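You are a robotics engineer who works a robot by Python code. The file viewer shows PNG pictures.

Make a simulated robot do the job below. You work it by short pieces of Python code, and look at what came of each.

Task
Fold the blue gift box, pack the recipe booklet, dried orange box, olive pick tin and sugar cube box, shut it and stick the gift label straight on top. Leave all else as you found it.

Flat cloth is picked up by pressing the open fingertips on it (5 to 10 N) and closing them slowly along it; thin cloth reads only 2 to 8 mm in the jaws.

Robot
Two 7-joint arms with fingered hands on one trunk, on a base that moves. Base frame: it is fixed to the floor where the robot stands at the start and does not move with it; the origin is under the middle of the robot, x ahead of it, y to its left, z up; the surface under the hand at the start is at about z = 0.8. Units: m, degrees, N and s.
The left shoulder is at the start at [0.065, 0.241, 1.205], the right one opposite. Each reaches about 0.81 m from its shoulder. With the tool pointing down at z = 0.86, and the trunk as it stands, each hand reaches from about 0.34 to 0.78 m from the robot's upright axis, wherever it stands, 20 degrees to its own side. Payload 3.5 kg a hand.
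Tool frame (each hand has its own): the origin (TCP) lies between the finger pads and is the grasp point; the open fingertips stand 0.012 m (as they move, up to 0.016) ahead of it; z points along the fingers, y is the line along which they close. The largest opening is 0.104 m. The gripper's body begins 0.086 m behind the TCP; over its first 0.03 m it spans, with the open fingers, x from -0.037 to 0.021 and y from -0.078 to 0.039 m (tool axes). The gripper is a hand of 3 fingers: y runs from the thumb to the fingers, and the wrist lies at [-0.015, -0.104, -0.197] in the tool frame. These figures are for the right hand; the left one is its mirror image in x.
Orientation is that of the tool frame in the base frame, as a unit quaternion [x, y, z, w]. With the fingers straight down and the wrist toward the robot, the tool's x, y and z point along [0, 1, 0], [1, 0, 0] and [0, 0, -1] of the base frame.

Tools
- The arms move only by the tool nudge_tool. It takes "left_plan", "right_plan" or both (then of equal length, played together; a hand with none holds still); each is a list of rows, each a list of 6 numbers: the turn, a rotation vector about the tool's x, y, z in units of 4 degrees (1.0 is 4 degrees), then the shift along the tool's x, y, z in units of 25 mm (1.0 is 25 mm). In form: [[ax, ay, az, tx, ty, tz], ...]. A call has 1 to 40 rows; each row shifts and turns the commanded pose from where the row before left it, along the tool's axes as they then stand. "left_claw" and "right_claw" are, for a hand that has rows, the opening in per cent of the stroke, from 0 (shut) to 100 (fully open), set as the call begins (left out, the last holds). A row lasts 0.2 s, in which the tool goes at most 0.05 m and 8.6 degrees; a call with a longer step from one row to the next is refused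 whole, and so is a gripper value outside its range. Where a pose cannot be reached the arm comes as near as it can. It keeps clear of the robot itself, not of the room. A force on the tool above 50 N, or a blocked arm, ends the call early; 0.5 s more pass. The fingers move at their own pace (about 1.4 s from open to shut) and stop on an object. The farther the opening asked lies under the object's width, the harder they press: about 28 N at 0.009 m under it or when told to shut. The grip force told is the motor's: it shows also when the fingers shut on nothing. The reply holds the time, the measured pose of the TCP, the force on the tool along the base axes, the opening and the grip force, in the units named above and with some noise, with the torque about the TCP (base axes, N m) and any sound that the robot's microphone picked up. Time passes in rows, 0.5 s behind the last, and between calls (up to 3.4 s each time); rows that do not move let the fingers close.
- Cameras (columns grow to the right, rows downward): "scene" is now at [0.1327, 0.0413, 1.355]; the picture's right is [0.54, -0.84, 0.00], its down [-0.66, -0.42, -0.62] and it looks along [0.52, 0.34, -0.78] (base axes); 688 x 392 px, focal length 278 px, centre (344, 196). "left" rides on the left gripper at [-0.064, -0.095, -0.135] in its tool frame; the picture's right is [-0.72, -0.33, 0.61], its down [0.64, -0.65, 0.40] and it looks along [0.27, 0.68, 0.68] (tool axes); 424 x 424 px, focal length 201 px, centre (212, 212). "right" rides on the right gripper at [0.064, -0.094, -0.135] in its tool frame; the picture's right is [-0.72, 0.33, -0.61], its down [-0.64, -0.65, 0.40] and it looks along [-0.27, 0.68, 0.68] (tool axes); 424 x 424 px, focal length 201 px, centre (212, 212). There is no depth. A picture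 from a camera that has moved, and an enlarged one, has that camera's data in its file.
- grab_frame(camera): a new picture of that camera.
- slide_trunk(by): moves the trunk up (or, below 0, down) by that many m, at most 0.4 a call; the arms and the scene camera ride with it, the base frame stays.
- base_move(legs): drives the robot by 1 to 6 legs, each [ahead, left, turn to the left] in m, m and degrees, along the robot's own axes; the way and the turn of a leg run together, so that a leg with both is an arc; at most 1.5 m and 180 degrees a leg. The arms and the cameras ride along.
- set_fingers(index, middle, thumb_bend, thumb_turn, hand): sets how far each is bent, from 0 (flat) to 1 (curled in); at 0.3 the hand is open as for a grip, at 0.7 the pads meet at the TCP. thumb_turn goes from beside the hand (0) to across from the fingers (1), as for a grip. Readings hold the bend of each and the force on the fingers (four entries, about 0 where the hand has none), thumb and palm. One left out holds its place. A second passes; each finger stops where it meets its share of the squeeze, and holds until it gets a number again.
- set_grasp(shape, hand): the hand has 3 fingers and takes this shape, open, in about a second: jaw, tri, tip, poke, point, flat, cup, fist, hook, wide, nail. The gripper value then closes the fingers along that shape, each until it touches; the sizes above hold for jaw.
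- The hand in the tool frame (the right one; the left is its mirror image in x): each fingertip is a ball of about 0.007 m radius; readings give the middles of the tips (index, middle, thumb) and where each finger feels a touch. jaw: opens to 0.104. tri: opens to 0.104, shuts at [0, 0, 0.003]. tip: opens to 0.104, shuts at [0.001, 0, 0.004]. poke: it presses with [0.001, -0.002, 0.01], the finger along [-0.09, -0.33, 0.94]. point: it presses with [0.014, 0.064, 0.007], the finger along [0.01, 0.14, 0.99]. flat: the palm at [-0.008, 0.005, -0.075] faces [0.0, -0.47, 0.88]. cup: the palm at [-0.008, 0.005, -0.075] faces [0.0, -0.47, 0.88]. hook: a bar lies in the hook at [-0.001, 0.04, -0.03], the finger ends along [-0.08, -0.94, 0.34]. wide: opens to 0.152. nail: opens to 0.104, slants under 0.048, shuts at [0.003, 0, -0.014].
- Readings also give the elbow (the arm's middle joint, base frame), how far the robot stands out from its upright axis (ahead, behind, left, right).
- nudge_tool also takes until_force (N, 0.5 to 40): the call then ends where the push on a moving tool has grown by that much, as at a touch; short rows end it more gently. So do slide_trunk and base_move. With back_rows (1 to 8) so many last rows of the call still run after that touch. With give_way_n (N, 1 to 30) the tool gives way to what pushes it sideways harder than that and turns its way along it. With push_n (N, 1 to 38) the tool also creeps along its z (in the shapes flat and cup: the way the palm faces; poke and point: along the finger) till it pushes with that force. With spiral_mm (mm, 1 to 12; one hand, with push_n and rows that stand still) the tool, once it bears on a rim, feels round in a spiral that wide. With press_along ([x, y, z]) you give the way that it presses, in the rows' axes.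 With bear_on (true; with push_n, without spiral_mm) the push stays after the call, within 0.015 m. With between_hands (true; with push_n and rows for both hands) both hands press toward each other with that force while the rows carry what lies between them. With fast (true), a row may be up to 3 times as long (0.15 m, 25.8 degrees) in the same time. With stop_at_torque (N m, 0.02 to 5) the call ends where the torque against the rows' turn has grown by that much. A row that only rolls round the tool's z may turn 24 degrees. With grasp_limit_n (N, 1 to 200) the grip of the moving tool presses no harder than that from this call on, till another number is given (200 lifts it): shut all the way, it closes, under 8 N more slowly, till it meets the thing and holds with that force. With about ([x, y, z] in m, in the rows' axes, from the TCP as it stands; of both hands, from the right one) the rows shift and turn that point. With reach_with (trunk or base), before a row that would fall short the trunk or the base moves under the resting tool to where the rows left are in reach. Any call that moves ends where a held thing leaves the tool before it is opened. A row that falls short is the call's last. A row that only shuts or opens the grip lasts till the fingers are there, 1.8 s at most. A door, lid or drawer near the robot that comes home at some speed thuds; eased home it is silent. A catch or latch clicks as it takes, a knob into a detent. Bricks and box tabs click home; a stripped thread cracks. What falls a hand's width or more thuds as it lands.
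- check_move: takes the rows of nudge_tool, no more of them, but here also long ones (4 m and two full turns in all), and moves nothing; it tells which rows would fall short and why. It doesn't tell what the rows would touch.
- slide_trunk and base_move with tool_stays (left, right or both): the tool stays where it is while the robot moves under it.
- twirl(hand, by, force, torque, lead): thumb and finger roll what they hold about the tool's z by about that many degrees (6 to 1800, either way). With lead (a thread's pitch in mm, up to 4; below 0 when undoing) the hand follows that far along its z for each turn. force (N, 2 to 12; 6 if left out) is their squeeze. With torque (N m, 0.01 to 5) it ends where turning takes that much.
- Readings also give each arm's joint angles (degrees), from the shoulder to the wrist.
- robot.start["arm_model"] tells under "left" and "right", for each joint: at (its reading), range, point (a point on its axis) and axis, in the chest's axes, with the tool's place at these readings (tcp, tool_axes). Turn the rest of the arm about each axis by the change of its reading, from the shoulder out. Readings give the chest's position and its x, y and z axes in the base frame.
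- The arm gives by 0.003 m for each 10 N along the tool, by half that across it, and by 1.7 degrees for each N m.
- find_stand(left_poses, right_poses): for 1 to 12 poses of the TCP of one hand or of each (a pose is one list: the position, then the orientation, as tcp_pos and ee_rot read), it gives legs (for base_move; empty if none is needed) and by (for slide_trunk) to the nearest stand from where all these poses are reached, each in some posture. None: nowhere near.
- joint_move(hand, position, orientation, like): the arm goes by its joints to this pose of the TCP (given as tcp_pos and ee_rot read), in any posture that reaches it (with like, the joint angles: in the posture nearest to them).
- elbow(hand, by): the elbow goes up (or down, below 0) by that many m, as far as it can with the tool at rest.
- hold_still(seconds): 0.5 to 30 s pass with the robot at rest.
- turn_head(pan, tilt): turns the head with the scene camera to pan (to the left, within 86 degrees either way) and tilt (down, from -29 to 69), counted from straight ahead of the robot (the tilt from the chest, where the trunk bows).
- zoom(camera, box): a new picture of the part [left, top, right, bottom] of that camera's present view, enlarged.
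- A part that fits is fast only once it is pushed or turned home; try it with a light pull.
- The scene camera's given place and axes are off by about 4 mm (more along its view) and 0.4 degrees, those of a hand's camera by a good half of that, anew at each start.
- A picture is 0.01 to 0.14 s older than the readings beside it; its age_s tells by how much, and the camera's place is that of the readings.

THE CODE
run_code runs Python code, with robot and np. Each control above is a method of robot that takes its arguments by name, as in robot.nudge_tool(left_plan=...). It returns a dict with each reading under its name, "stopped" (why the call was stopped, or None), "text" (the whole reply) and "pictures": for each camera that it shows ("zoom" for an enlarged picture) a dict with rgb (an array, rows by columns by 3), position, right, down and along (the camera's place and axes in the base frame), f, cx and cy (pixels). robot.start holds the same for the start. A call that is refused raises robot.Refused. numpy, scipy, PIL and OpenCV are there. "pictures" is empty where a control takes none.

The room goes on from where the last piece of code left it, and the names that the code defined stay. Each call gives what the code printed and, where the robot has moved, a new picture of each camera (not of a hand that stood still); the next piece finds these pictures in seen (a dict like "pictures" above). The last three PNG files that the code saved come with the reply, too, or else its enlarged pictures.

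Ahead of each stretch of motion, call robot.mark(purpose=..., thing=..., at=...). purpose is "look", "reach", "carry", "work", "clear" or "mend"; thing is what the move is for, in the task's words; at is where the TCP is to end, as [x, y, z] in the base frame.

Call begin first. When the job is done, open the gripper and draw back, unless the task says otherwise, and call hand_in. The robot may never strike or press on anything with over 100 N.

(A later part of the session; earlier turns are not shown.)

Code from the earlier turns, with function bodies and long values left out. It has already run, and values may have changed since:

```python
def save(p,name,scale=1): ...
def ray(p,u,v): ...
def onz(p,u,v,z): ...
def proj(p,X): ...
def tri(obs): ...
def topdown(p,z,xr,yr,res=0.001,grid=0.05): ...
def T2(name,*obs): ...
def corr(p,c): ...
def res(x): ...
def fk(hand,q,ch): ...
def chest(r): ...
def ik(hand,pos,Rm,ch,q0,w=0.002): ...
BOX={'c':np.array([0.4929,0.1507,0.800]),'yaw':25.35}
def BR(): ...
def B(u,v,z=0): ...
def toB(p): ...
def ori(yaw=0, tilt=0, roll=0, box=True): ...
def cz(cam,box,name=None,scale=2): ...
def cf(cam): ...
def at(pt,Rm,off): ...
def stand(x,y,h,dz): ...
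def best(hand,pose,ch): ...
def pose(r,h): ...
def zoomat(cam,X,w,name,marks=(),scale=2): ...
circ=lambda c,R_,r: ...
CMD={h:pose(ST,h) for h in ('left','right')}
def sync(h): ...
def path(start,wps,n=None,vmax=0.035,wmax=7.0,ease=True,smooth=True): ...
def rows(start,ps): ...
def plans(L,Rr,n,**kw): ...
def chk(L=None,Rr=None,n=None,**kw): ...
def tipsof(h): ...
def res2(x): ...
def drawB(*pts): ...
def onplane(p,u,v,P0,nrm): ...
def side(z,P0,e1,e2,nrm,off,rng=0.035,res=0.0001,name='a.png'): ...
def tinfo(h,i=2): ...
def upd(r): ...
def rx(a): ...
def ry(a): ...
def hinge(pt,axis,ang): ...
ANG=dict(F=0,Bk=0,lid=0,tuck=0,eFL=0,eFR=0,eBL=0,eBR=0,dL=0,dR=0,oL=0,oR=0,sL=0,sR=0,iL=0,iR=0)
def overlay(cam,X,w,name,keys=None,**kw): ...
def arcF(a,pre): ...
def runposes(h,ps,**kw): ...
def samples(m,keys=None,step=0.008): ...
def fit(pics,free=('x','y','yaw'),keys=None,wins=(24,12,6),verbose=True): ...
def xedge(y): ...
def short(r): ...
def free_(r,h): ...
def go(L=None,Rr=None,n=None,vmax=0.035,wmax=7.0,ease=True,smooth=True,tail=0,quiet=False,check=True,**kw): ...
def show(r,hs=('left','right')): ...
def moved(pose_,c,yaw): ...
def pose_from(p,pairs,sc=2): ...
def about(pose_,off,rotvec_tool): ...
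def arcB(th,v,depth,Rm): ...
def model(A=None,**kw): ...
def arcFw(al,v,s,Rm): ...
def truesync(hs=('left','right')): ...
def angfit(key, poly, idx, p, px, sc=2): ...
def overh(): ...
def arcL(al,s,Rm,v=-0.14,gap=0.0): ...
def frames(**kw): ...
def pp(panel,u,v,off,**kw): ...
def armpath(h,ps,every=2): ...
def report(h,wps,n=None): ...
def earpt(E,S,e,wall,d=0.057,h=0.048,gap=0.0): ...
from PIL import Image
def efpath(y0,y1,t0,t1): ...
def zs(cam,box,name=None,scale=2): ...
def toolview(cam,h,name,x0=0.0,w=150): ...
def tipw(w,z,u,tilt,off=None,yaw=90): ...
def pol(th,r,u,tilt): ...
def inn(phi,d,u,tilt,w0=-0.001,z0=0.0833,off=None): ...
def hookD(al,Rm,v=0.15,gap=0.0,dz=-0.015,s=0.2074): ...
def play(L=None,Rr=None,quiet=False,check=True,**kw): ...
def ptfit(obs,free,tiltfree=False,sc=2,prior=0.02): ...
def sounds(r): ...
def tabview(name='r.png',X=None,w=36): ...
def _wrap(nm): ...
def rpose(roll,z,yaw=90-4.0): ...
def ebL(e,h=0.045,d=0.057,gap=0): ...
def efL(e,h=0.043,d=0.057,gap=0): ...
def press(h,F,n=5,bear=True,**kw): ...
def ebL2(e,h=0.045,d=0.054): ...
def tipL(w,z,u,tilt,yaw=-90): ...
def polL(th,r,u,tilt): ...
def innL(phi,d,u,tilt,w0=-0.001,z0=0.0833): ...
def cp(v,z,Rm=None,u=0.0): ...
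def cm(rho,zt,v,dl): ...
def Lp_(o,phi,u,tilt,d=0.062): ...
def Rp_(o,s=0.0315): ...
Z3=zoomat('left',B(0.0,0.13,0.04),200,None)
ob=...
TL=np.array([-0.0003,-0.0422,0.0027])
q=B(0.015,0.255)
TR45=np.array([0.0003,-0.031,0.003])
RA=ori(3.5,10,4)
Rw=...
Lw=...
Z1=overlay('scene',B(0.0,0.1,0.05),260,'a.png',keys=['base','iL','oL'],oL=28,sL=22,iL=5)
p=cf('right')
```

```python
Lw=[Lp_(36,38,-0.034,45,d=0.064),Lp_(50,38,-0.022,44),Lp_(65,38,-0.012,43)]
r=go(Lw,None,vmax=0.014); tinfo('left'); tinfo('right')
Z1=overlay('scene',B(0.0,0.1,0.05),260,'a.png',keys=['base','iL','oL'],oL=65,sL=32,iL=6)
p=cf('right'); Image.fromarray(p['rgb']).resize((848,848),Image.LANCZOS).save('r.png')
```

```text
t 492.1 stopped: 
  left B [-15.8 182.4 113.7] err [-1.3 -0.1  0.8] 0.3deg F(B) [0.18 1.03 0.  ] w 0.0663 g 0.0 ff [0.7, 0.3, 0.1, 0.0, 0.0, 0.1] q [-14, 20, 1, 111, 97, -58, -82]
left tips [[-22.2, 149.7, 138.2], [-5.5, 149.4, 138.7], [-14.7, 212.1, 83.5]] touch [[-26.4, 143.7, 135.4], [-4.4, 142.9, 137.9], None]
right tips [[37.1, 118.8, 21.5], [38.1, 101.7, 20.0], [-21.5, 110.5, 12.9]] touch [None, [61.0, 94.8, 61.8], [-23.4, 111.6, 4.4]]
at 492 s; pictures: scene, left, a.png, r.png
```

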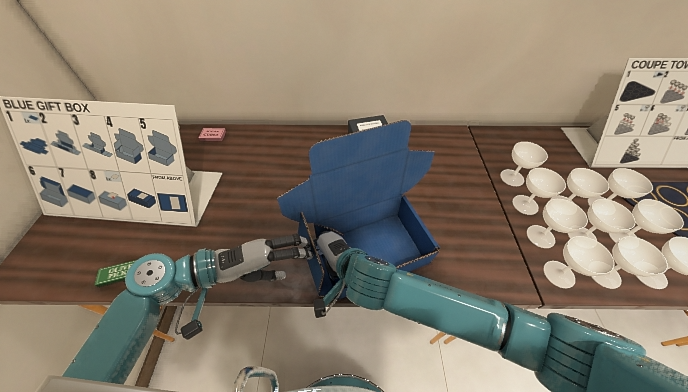

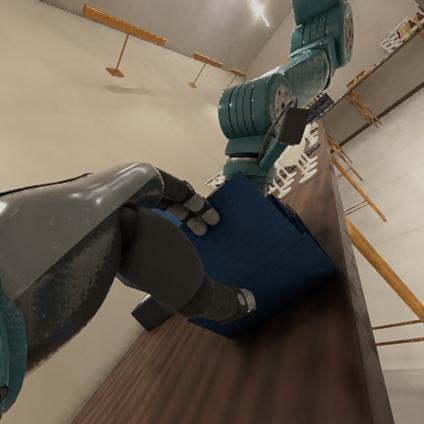

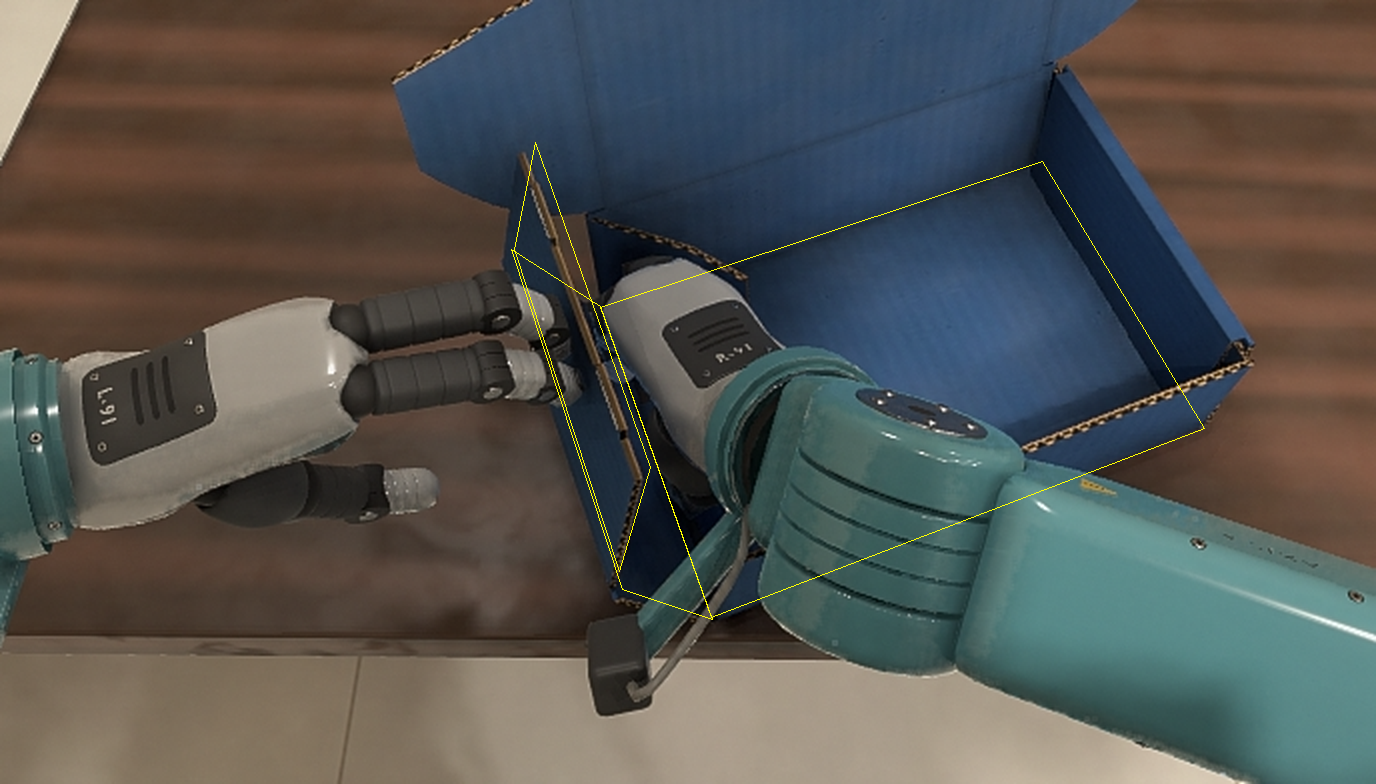

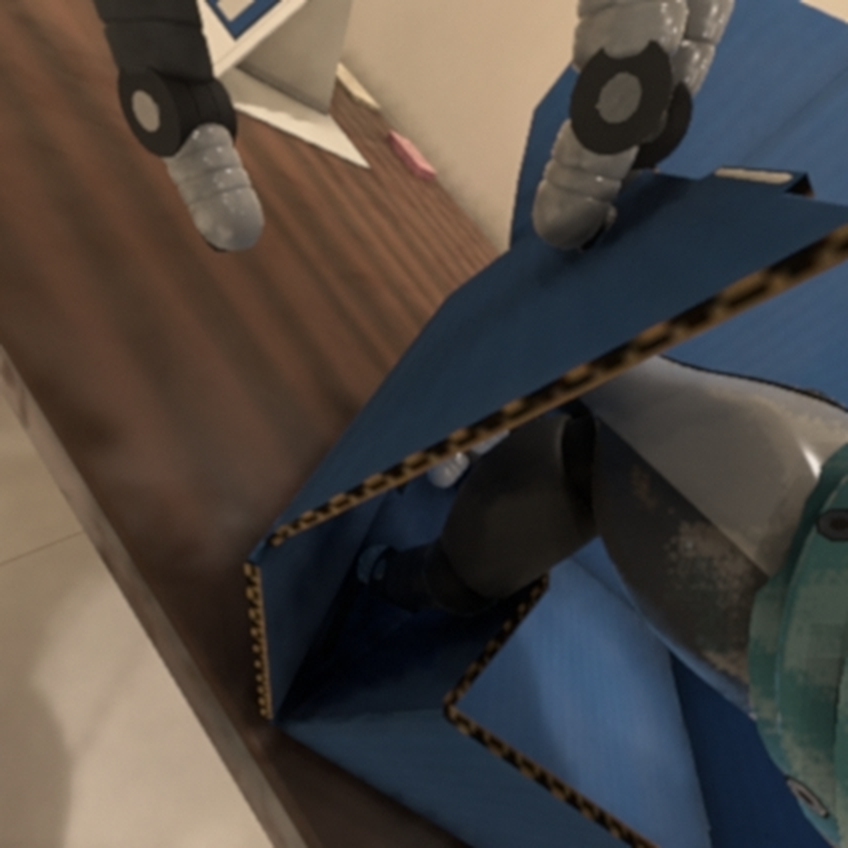

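```python
truesync()
Lw=[Lp_(54,34,-0.012,44,d=0.058),Lp_(44,30,-0.012,44,d=0.054)]
R2=ori(22,0,10)
Rw=[at(B(-0.023,0.109,0.04),ori(3.5,8,5),TR45),at(B(-0.023,0.106,0.098),ori(5,5,7),TR45),at(B(-0.026,0.045,0.105),ori(14,2,10),TR45),(B(0,-0.03,0.06),R2),(B(0,-0.04,0.03),R2)]
robot.mark(purpose='reach',thing='blue gift box: base, to hold it down',at=[float(x) for x in Rw[-1][0]])
r=play(path(CMD['left'],Lw,4),[CMD['right']]*3+path(CMD['right'],Rw,vmax=0.028)); tinfo('left'); tinfo('right')
Z1=overlay('scene',B(0.0,0.05,0.05),300,'a.png',keys=['base','iL','oL'],oL=44,sL=25,iL=5)
Z2=cf('right'); Image.fromarray(Z2['rgb']).resize((848,848),Image.LANCZOS).save('r.png')
```

```text
t 493.9 stopped: stopped in row 7 (right hand): the held thing left the tool; the commanded pose is now the
  left B [-14.8 234.8  81.4] err [-0.3  0.1  0.1] 0.2deg F(B) [ 0.09 -0.94 -0.1 ] w 0.0663 g 0.0 ff [0.0, 0.3, 0.0, 0.0, 0.0, 0.0] q [-19, 21, 7, 104, 106, -64, -94]
  right B [  7.5 110.   57.3] err [  7.5 150.   27.3] 21.2deg F(B) [-0.31 -0.63 -0.7 ] w 0.0466 g 0.1 ff [0.1, 0.1, 0.1, 0.0, 0.0, 0.0] q [38, 14, -76, 100, 4, -62, 55]
left tips [[-21.2, 202.7, 106.5], [-4.5, 202.3, 107.1], [-13.7, 263.9, 50.7]] touch None
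right tips [[37.6, 117.8, 57.6], [38.7, 100.8, 55.8], [-23.0, 109.5, 50.1]] touch None
at 494 s; pictures: scene, right, left, a.png, r.png
```

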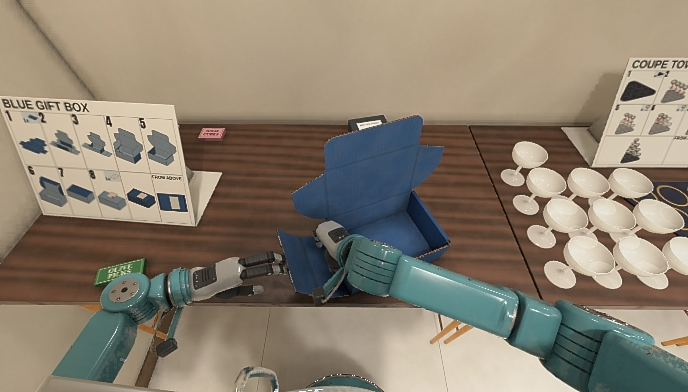

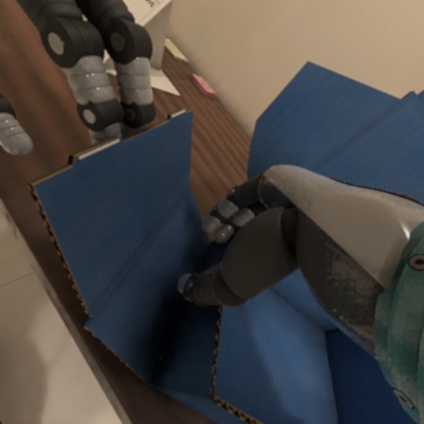

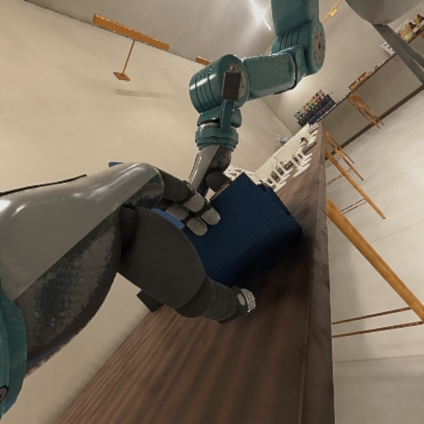

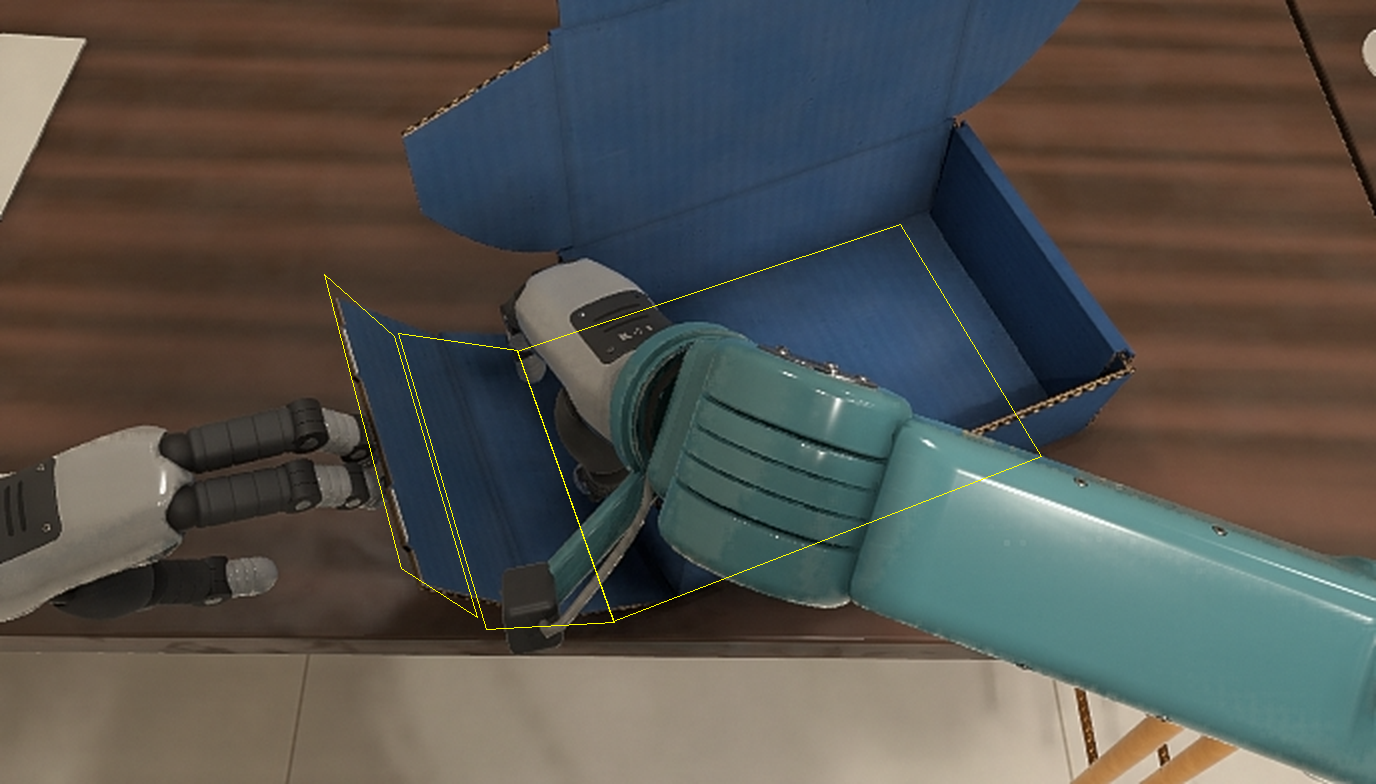

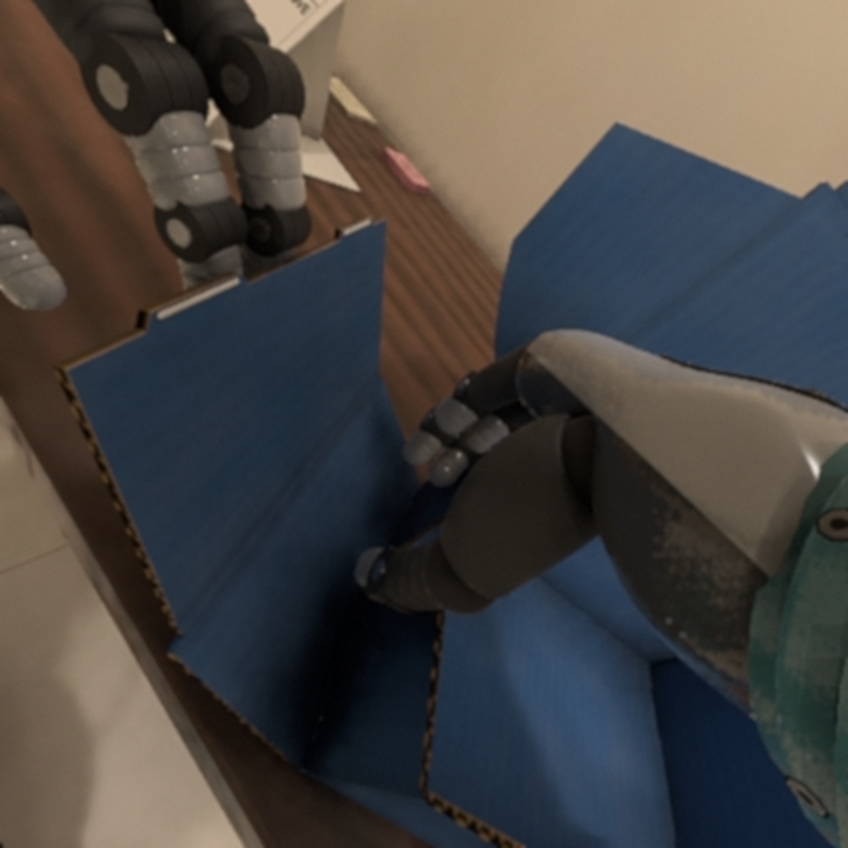

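```python
ANG.update(oL=36,sL=20,iL=4,eFL=84,eBL=86)
ob=[(Z1,'iL',.071,.2826,0,(339,297)),(Z1,'iL',-.071,.2826,0,(421,588)),(Z1,'base',.078,-.109,0,(931,211)),(Z1,'F',-.156,-.1164,0,(1131,368)),(Z1,'base',-.081,-.1195,0.001,(1089,426)),(Z1,'dL',.275,.178,0,(403,136)),(Z1,'Bk',.156,.1164,0,(559,250)),(Z1,'base',-.079,.1185,0,(668,597)),
(Z2,'iL',-.071,.2826,0,(66,371)),(Z2,'iL',.071,.2826,0,(386,222)),(Z2,'oL',-.0785,.1993,0,(172,655)),(Z2,'base',-.079,.1185,0,(303,768))]
ptfit(ob,('x','y','yaw','oL','sL','F','Bk'),prior=0.005); tinfo('left'); tinfo('right')
truesync()
p0=CMD['right']; t0=toB(tipsof('right')[2])
R2=ori(22,0,10)
Rw=[at(B(t0[0],t0[1]-0.002,0.085),ori(3,7,6),TR45),at(B(t0[0],t0[1]-0.025,0.103),ori(6,4,8),TR45),at(B(-0.026,0.03,0.10),ori(15,2,10),TR45),(B(0,-0.012,0.055),R2),(B(0,-0.018,0.017),R2)]
chk(None,Rw)
r=go(None,Rw,vmax=0.028); r=press('right',15,n=4); tinfo('left')
Z1=overlay('scene',B(0.0,0.05,0.05),300,'a.png',keys=['base','iL','oL','eFL','eBL'])
Z2=cf('right'); Image.fromarray(Z2['rgb']).resize((848,848),Image.LANCZOS).save('r.png')
```

```text
{'x': 455.5, 'y': -53.0, 'yaw': 28.9, 'oL': 36.7, 'sL': 20.0, 'F': 82.7, 'Bk': 87.0} res [4, -1, 15, -7, -9, -7, 11, -2, 4, -2, 3, -1, 1, 1, 14, -1, -1, -2, -1, -9, -2, -2, -5, 1]
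left tips [[-17.2, 235.2, 106.5], [-0.5, 234.3, 107.1], [-7.2, 296.2, 50.7]] touch None
right tips [[38.3, 148.1, 57.6], [38.7, 131.1, 55.8], [-22.5, 142.2, 50.1]] touch None
every row is in reach
right fingertips at the last pose, as now bent (base frame): [[0.478, -0.041, 0.814], [0.491, -0.052, 0.811], [0.444, -0.092, 0.813]]
t 496.6 stopped: 
  right B [  1.3 -15.9  17.3] err [1.3 2.1 0.3] 0.3deg F(B) [-0.4  -0.92  1.8 ] w 0.0466 g 0.0 ff [0.1, 2.1, 0.0, 0.0, 0.0, 0.0] q [50, 30, -75, 79, 68, -38, -7]
t 498.1 stopped: 
  right B [  3.3 -16.6  16.1] err [0. 0. 0.] 0.0deg Fmean(B) [-1.08 -0.03 12.33] w 0.0468 g 0.1 ff [0.0, 14.0, 0.0, 0.0, 1.1, 0.0] q [49, 30, -75, 79, 68, -37, -7]
right tips [[29.0, 0.7, 13.3], [33.7, -15.7, 11.6], [-26.9, -28.2, 13.1]] touch [None, [31.8, -18.7, 2.5], [-27.7, -32.7, 4.3]]
left tips [[-17.9, 234.9, 107.2], [-1.2, 234.0, 107.8], [-8.0, 295.9, 51.4]] touch None
at 498 s; pictures: scene, right, a.png, r.png
```

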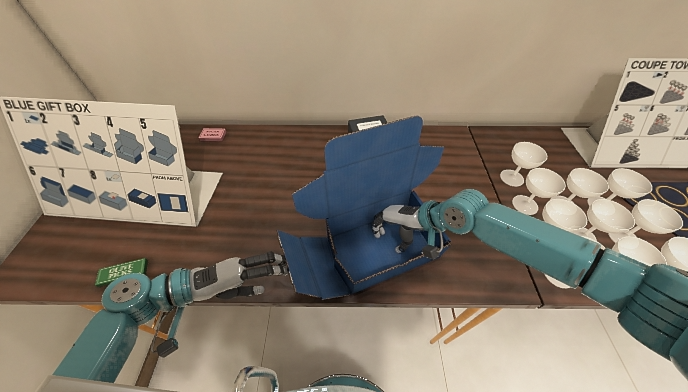

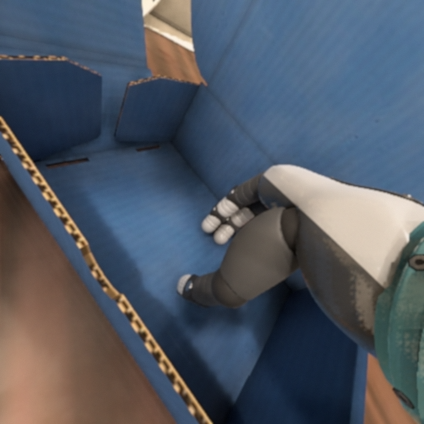

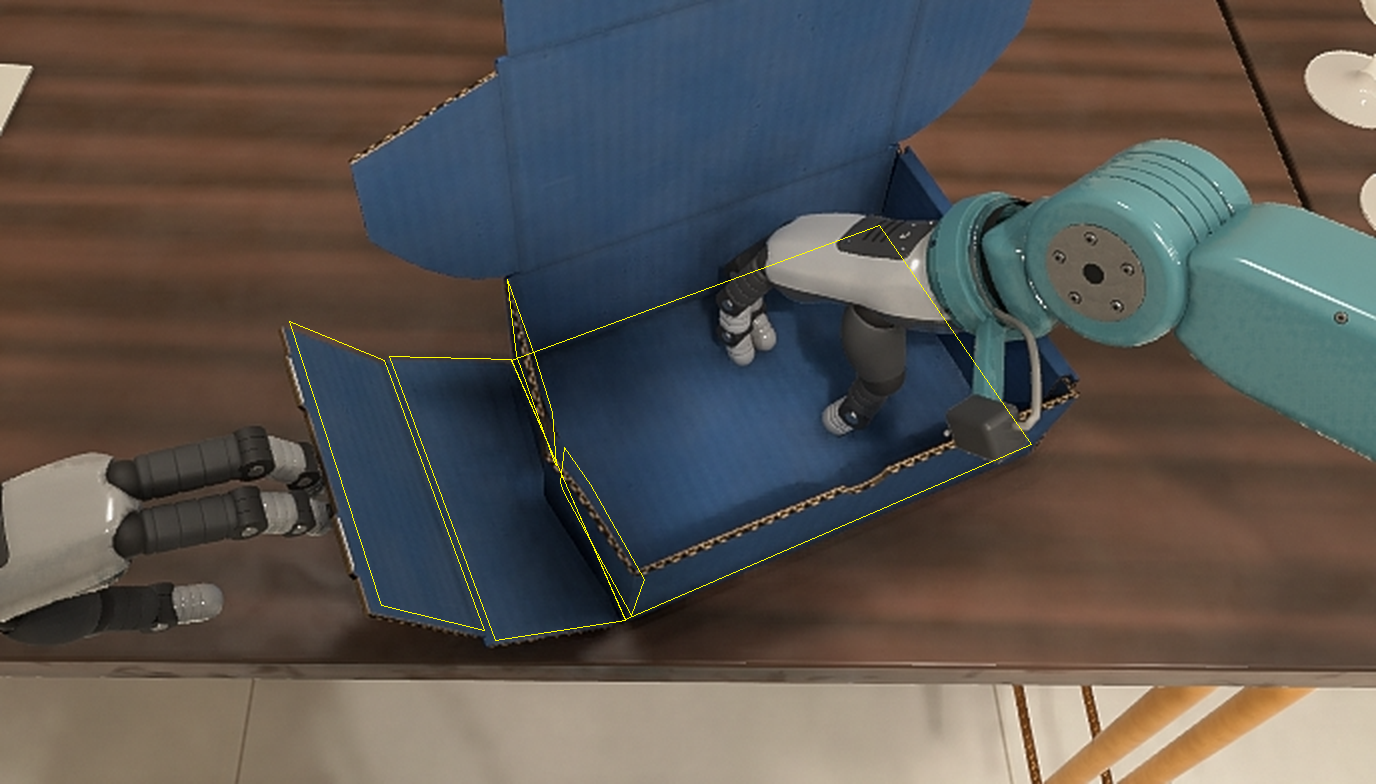

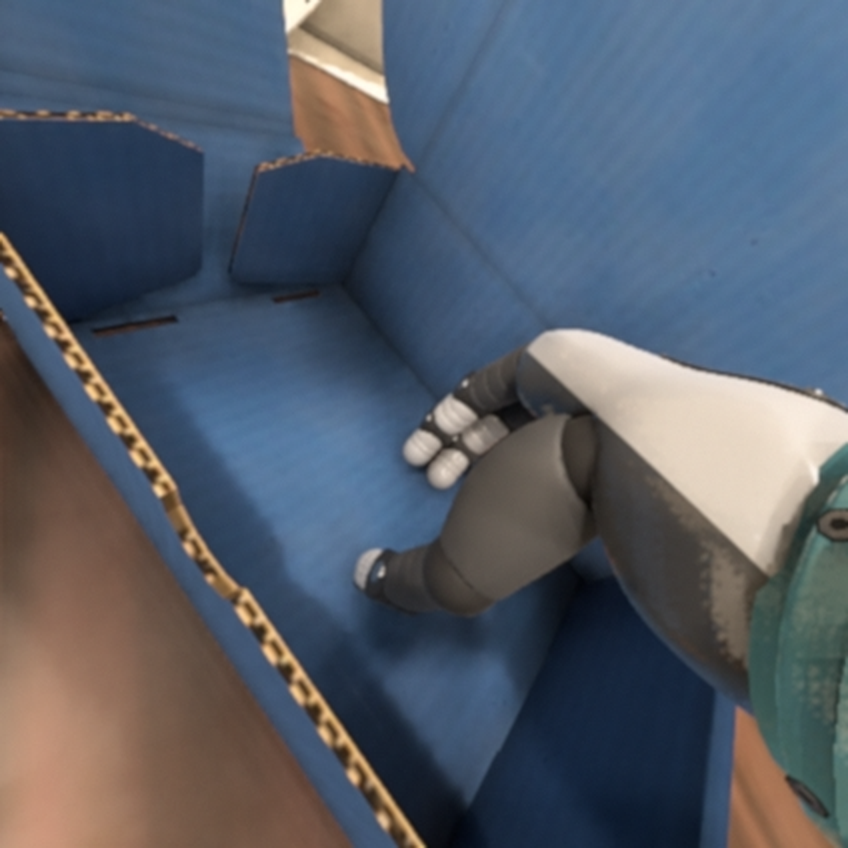

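```python
BOX['c'][:]=B(-0.002,0.002,0)
truesync(('left',))
Lw=[Lp_(36,24,-0.006,44,d=0.061),Lp_(46,33,0,44,d=0.06),Lp_(60,37,0.004,43,d=0.06),Lp_(75,38,0.008,41,d=0.06),Lp_(88,42,0.010,38,d=0.06),innL(60,0.06,0.012,34)]
robot.mark(purpose='work',thing='blue gift box: left side wall and inner wall',at=[float(x) for x in Lw[-1][0]])
r=go(Lw,None,vmax=0.015); tinfo('left'); tinfo('right')
ANG.update(oL=90,sL=48,iL=12,eFL=90,eBL=90)
Z1=overlay('scene',B(0.0,0.07,0.06),240,'a.png',keys=['base','iL','oL','F'])
Z2=cf('right'); Image.fromarray(Z2['rgb']).resize((848,848),Image.LANCZOS).save('r.png')
```

```text
t 501.6 stopped: 
  left B [  8.4 107.4 103.4] err [-1.1  0.3  0.6] 0.3deg F(B) [-0.72  2.    0.8 ] w 0.066 g 0.0 ff [0.0, 1.7, 0.0, 0.0, 0.0, 0.0] q [1, 13, -14, 106, 69, -52, -60]
left tips [[2.5, 71.4, 124.4], [19.5, 71.9, 122.9], [9.4, 141.4, 78.1]] touch [None, [14.8, 67.3, 115.6], None]
right tips [[30.2, -2.4, 13.1], [37.0, -17.9, 10.6], [-25.7, -31.3, 12.7]] touch [None, [36.9, -20.4, 2.5], None]
at 502 s; pictures: scene, left, a.png, r.png
```

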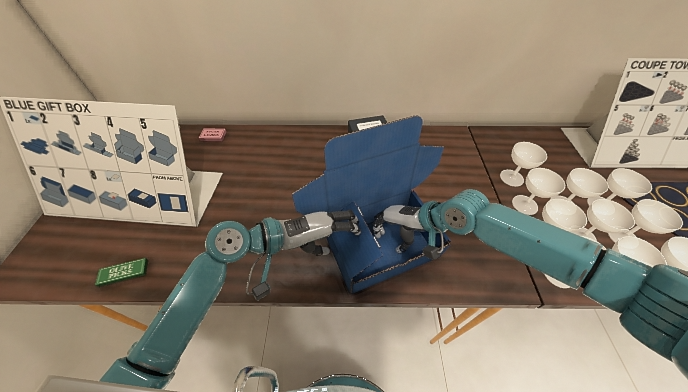

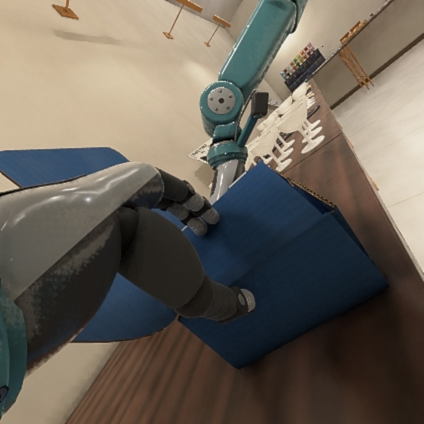

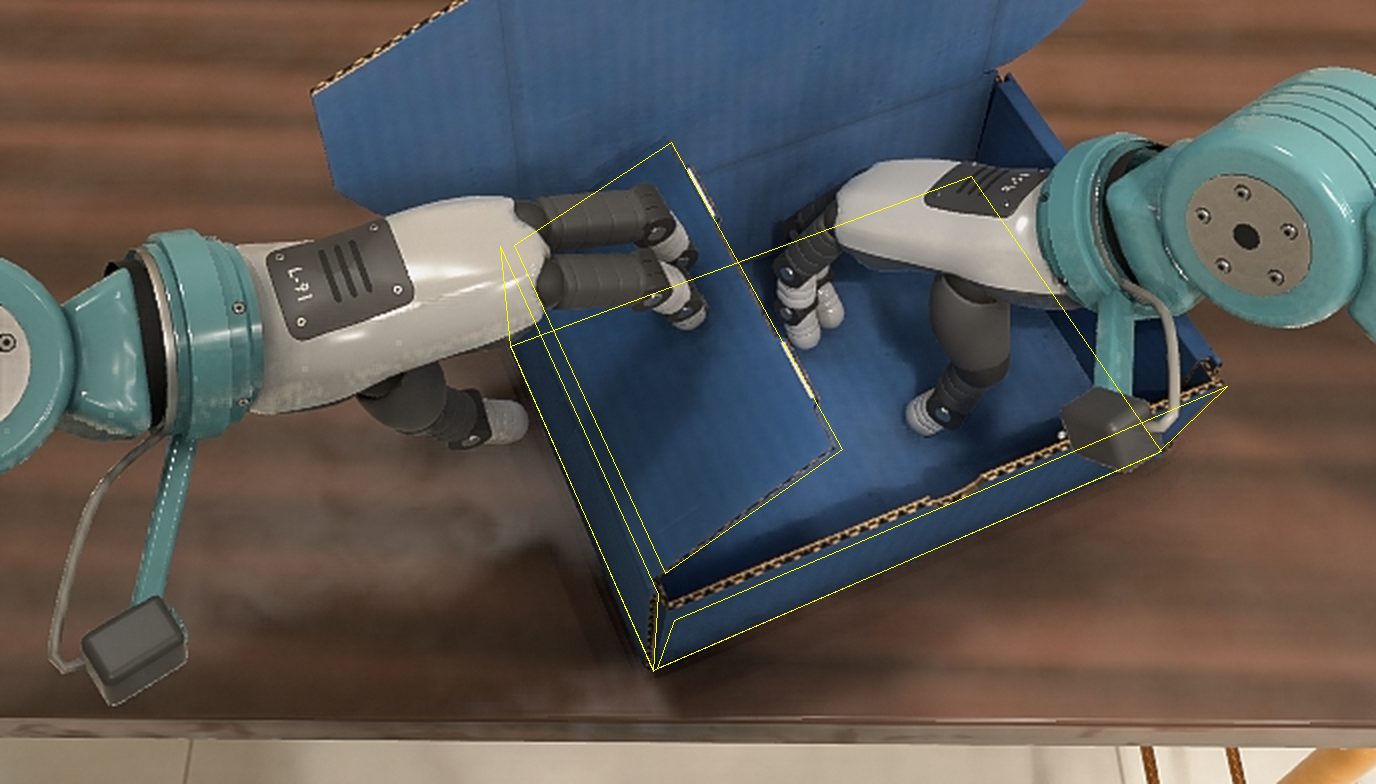

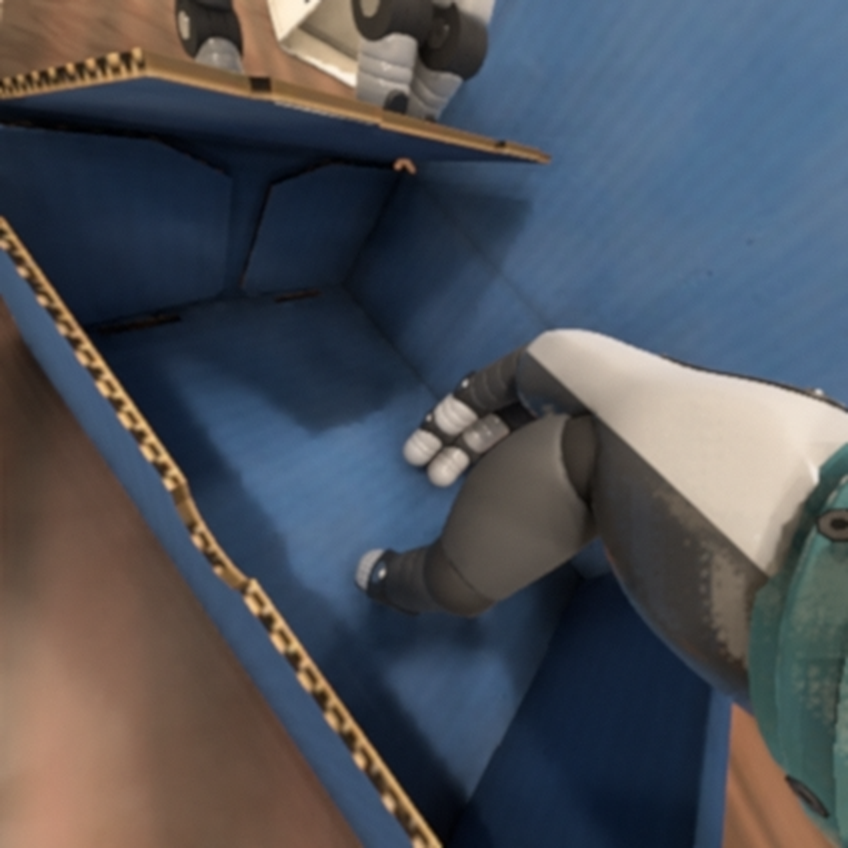

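```python
Lw=[innL(85,0.06,0.010,27),innL(100,0.06,0.009,21),innL(115,0.06,0.008,17),innL(128,0.06,0.008,13)]
robot.mark(purpose='work',thing='blue gift box: left inner wall',at=[float(x) for x in B(0.008,0.113,0.033)])
r=go(Lw,None,vmax=0.014); tinfo('left')
w=[(B(0.008,0.105,0.04),ori(-90,6)),(B(0.008,0.113,0.033),ori(-90,0))]
r=play(path(CMD['left'],w,8)+[w[-1]]*14,None,left_claw=0,grasp_limit_n=26); tinfo('left'); tinfo('right')
Z1=overlay('scene',B(0.0,0.07,0.06),240,'a.png',keys=['base'])
z=zoomat('right',B(0.0,0.11,0.03),150,'r.png')
```

```text
t 503.3 stopped: 
  left B [  4.7 104.6  51.9] err [-0.8 -0.4  2.5] 0.3deg F(B) [ 0.79 -0.44  1.7 ] w 0.0667 g 0.1 ff [1.7, 0.8, 0.0, 0.0, 0.0, 0.0] q [9, 12, -24, 103, 44, -61, -40]
left tips [[-1.2, 63.5, 58.8], [15.5, 63.5, 58.2], [5.7, 145.4, 40.3]] touch [[-1.9, 67.3, 53.6], [15.1, 67.2, 52.9], None]
t 507.9 stopped: 
  left B [  6.8 113.9  35.5] err [-1.2  0.9  2.5] 0.1deg Fmean(B) [-0.14 -1.58  1.01] w 0.0471 g 5.4 ff [0.3, 1.7, 0.0, 0.0, 0.0, 0.0] q [16, 13, -32, 99, 35, -69, -29]
left tips [[1.5, 75.3, 30.6], [18.1, 75.8, 31.3], [5.9, 129.1, 33.8]] touch [[1.1, 80.8, 28.6], [17.5, 81.1, 28.0], None]
right tips [[31.3, -1.5, 14.7], [38.2, -16.5, 12.2], [-23.1, -29.6, 13.0]] touch [None, [37.3, -19.9, 3.6], None]
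at 509 s; pictures: scene, left, a.png, r.png
```

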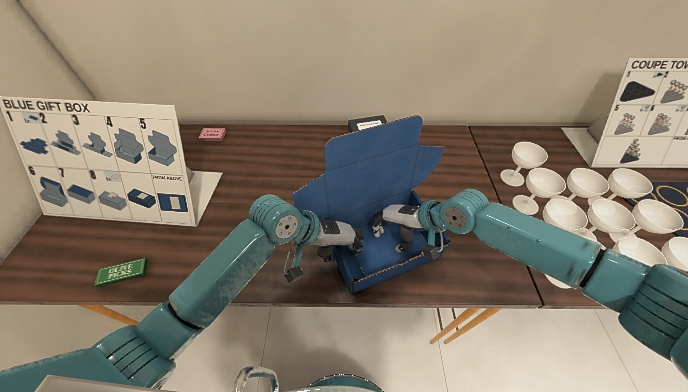

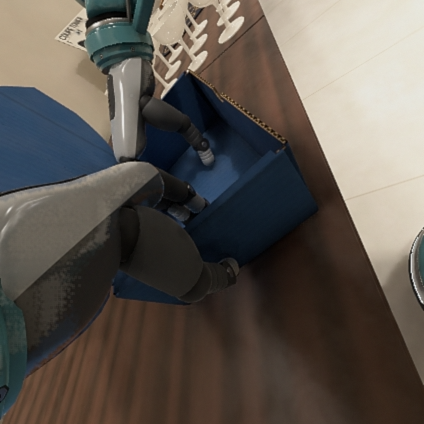

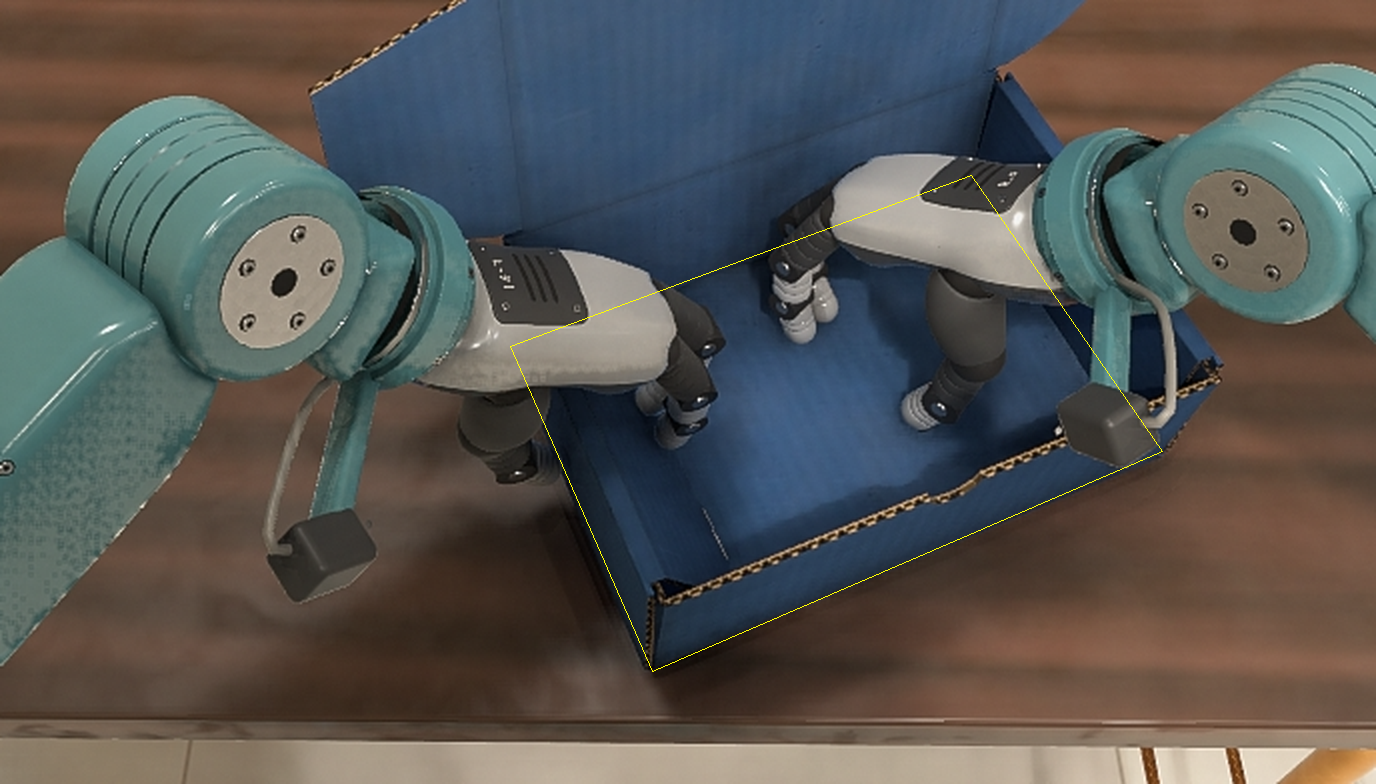

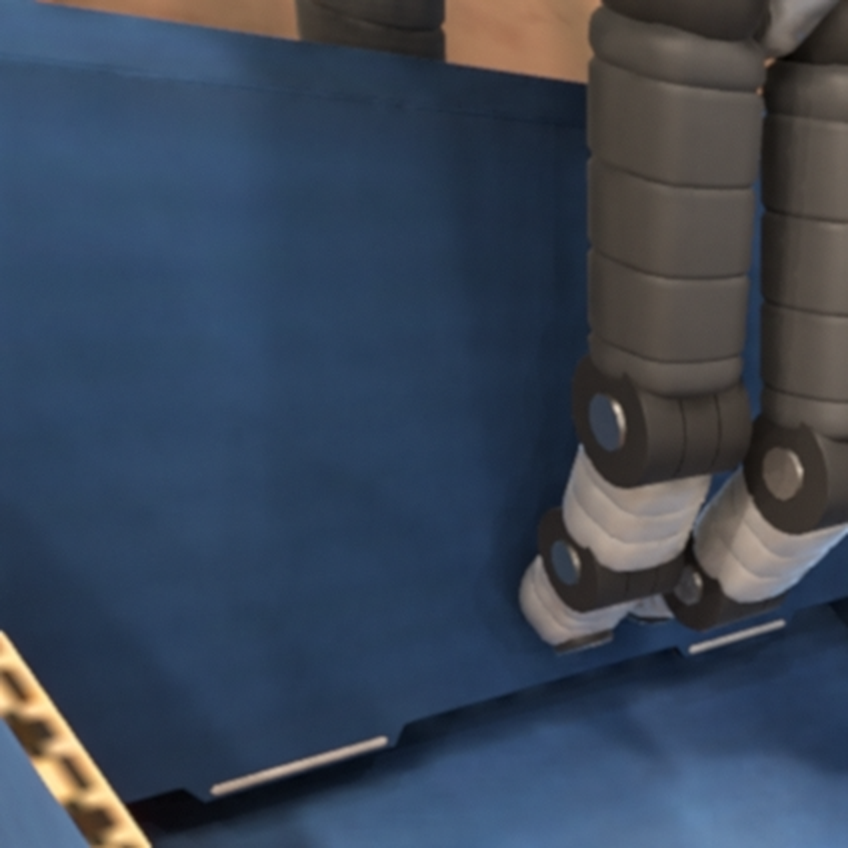

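```python
truesync(('right',))
IR62=np.array([0.0062,0.040,0.0045])
RP=ori(80,4,-12)
Rw=[(B(0.002,-0.016,0.05),ori(26,0,8)),(B(-0.015,0.0,0.10),ori(50,2,0)),at(B(-0.048,0.105,0.108),RP,IR62)]
chk(None,Rw)
robot.mark(purpose='reach',thing='blue gift box: top of the left double wall',at=[float(x) for x in Rw[-1][0]])
r=play(None,path(CMD['right'],Rw,vmax=0.025)+[Rw[-1]]*4,right_claw=62); tinfo('left'); tinfo('right'); show(r,['left'])
Z1=overlay('scene',B(0.0,0.07,0.06),240,'a.png',keys=['base','sL'],sL=90,iL=90)
Z2=zoomat('right',B(-0.04,0.113,0.06),200,'r.png',[model(sL=90,iL=90)['sL']])
```

```text
every row is in reach
right fingertips at the last pose, as now bent (base frame): [[0.364, 0.007, 0.907], [0.379, 0.014, 0.912], [0.39, -0.048, 0.905]]
t 515.4 stopped: 
  right B [-48.8  64.9 110.9] err [ 0.5  0.5 -0.1] 0.2deg Fmean(B) [-0.04  0.12 -0.04] w 0.0629 g 0.1 ff [0.0, 0.1, 0.1, 0.1, 0.0, 0.1] q [58, 34, -79, 103, 83, -50, -56]
left tips [[2.0, 92.6, 29.3], [18.0, 92.8, 28.8], [6.0, 110.5, 32.3]] touch [[1.3, 96.4, 28.9], [18.2, 96.7, 29.3], [6.2, 107.3, 33.3]]
right tips [[-47.3, 105.0, 107.9], [-30.7, 102.4, 112.2], [-55.0, 24.8, 105.1]] touch None
t 515.4 stopped: 
  left B [  7.2 114.   31.9] err [-0.8  1.  -1.1] 0.3deg Fmean(B) [-0.38  0.14 -0.18] w 0.0171 g 26.4 ff [9.9, 7.1, 0.0, 0.0, 17.1, 0.1] q [16, 14, -32, 99, 35, -69, -29]
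at 515 s; pictures: scene, right, left, a.png, r.png
```

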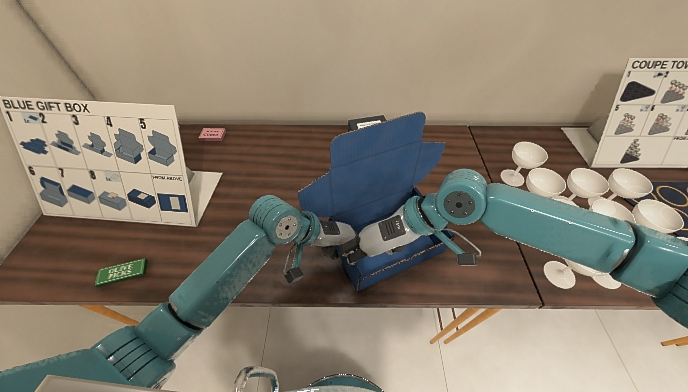

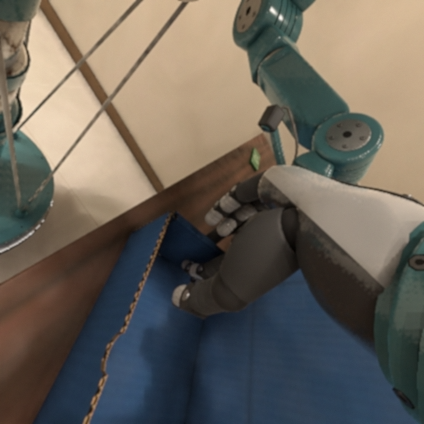

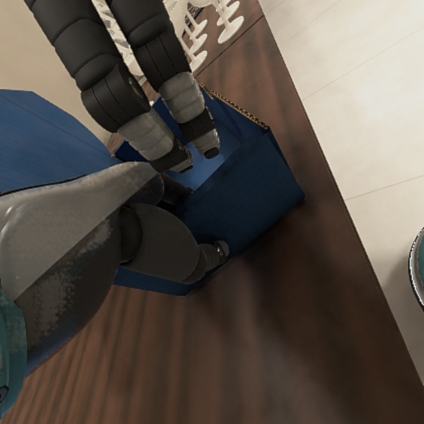

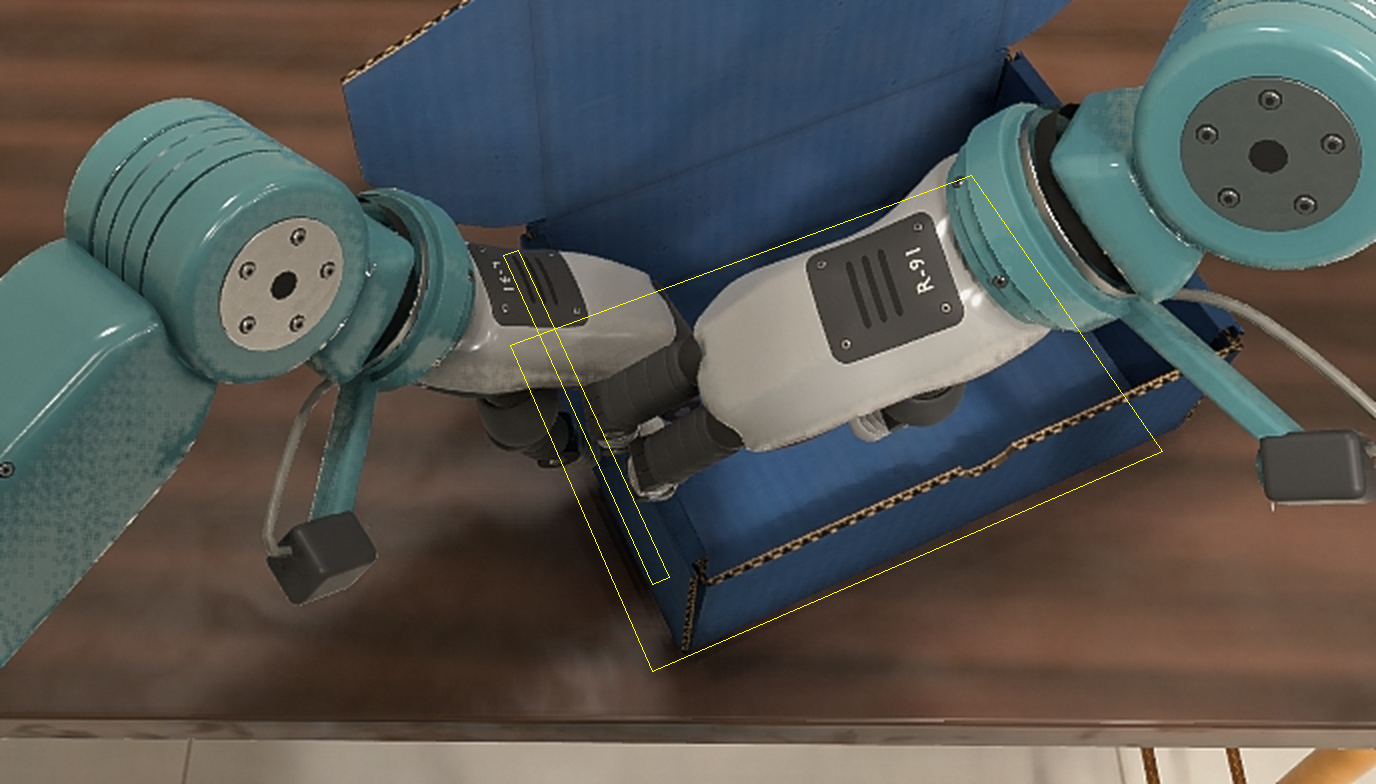

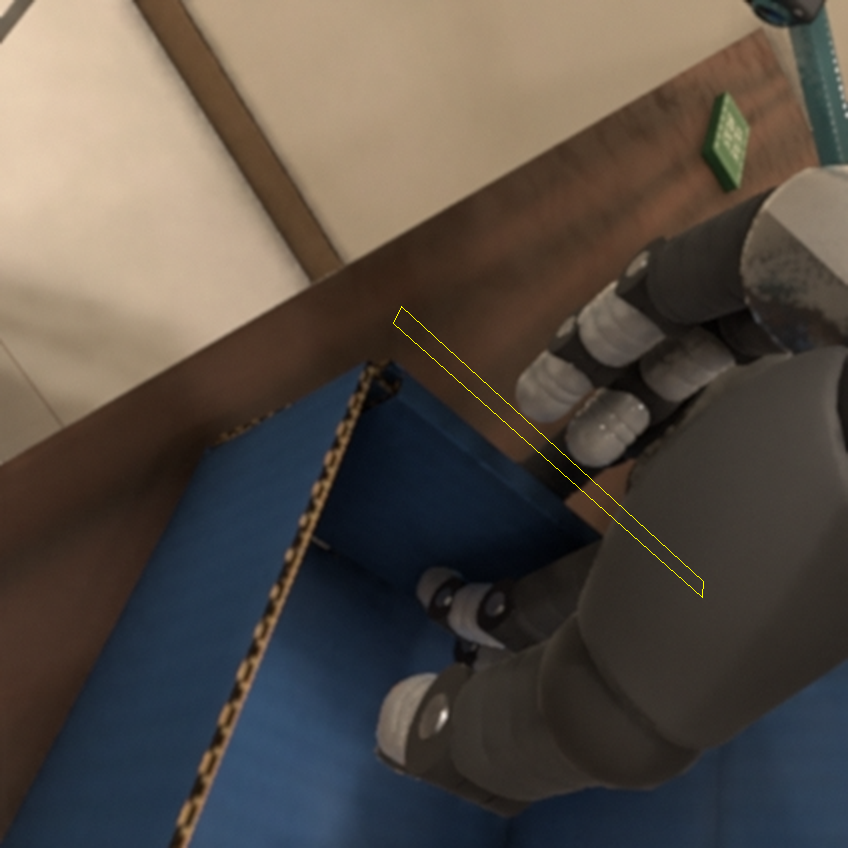

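```python
ANG.update(sL=90,iL=90)
ob=[(Z1,'base',-.080,.1195,0.002,(685,651)),(Z1,'F',-.156,.1164,0.0,(704,582)),(Z1,'F',-.156,-.1164,0,(1240,345)),(Z1,'dL',.275,.178,0,(343,80)),(Z1,'Bk',.156,.1164,0,(526,224)),(Z1,'base',-.081,-.1195,0.001,(1183,427)),
(Z2,'F',-.156,.1164,0.0,(371,364)),(Z2,'base',-.081,.1175,0.002,(207,452))]
ptfit(ob,('x','y','yaw','F','Bk'),prior=0.005); tinfo('left'); tinfo('right')
m=model()
zoomat('scene',B(-0.05,0.113,0.07),70,'a.png',[m['sL'],m['oL']])
zoomat('left',B(-0.05,0.113,0.08),150,'r.png',[m['sL'],m['oL']])
zoomat('right',B(-0.05,0.113,0.08),90,'b.png',[m['sL']])
```

```text
{'x': 467.5, 'y': -60.6, 'yaw': 29.5, 'F': 85.5, 'Bk': 88.4} res [-5, -6, -4, -7, 0, -2, 1, 0, 2, -4, 1, -2, -6, -9, -10, -10]
left tips [[-5.9, 107.1, 29.3], [10.1, 107.2, 28.8], [-1.7, 125.0, 32.3]] touch [[-6.5, 110.9, 28.9], [10.4, 111.1, 29.3], [-1.6, 121.8, 33.3]]
right tips [[-55.0, 120.0, 107.9], [-38.5, 117.2, 112.2], [-63.6, 39.9, 105.1]] touch None
at 515 s; pictures: a.png, r.png, b.png
```

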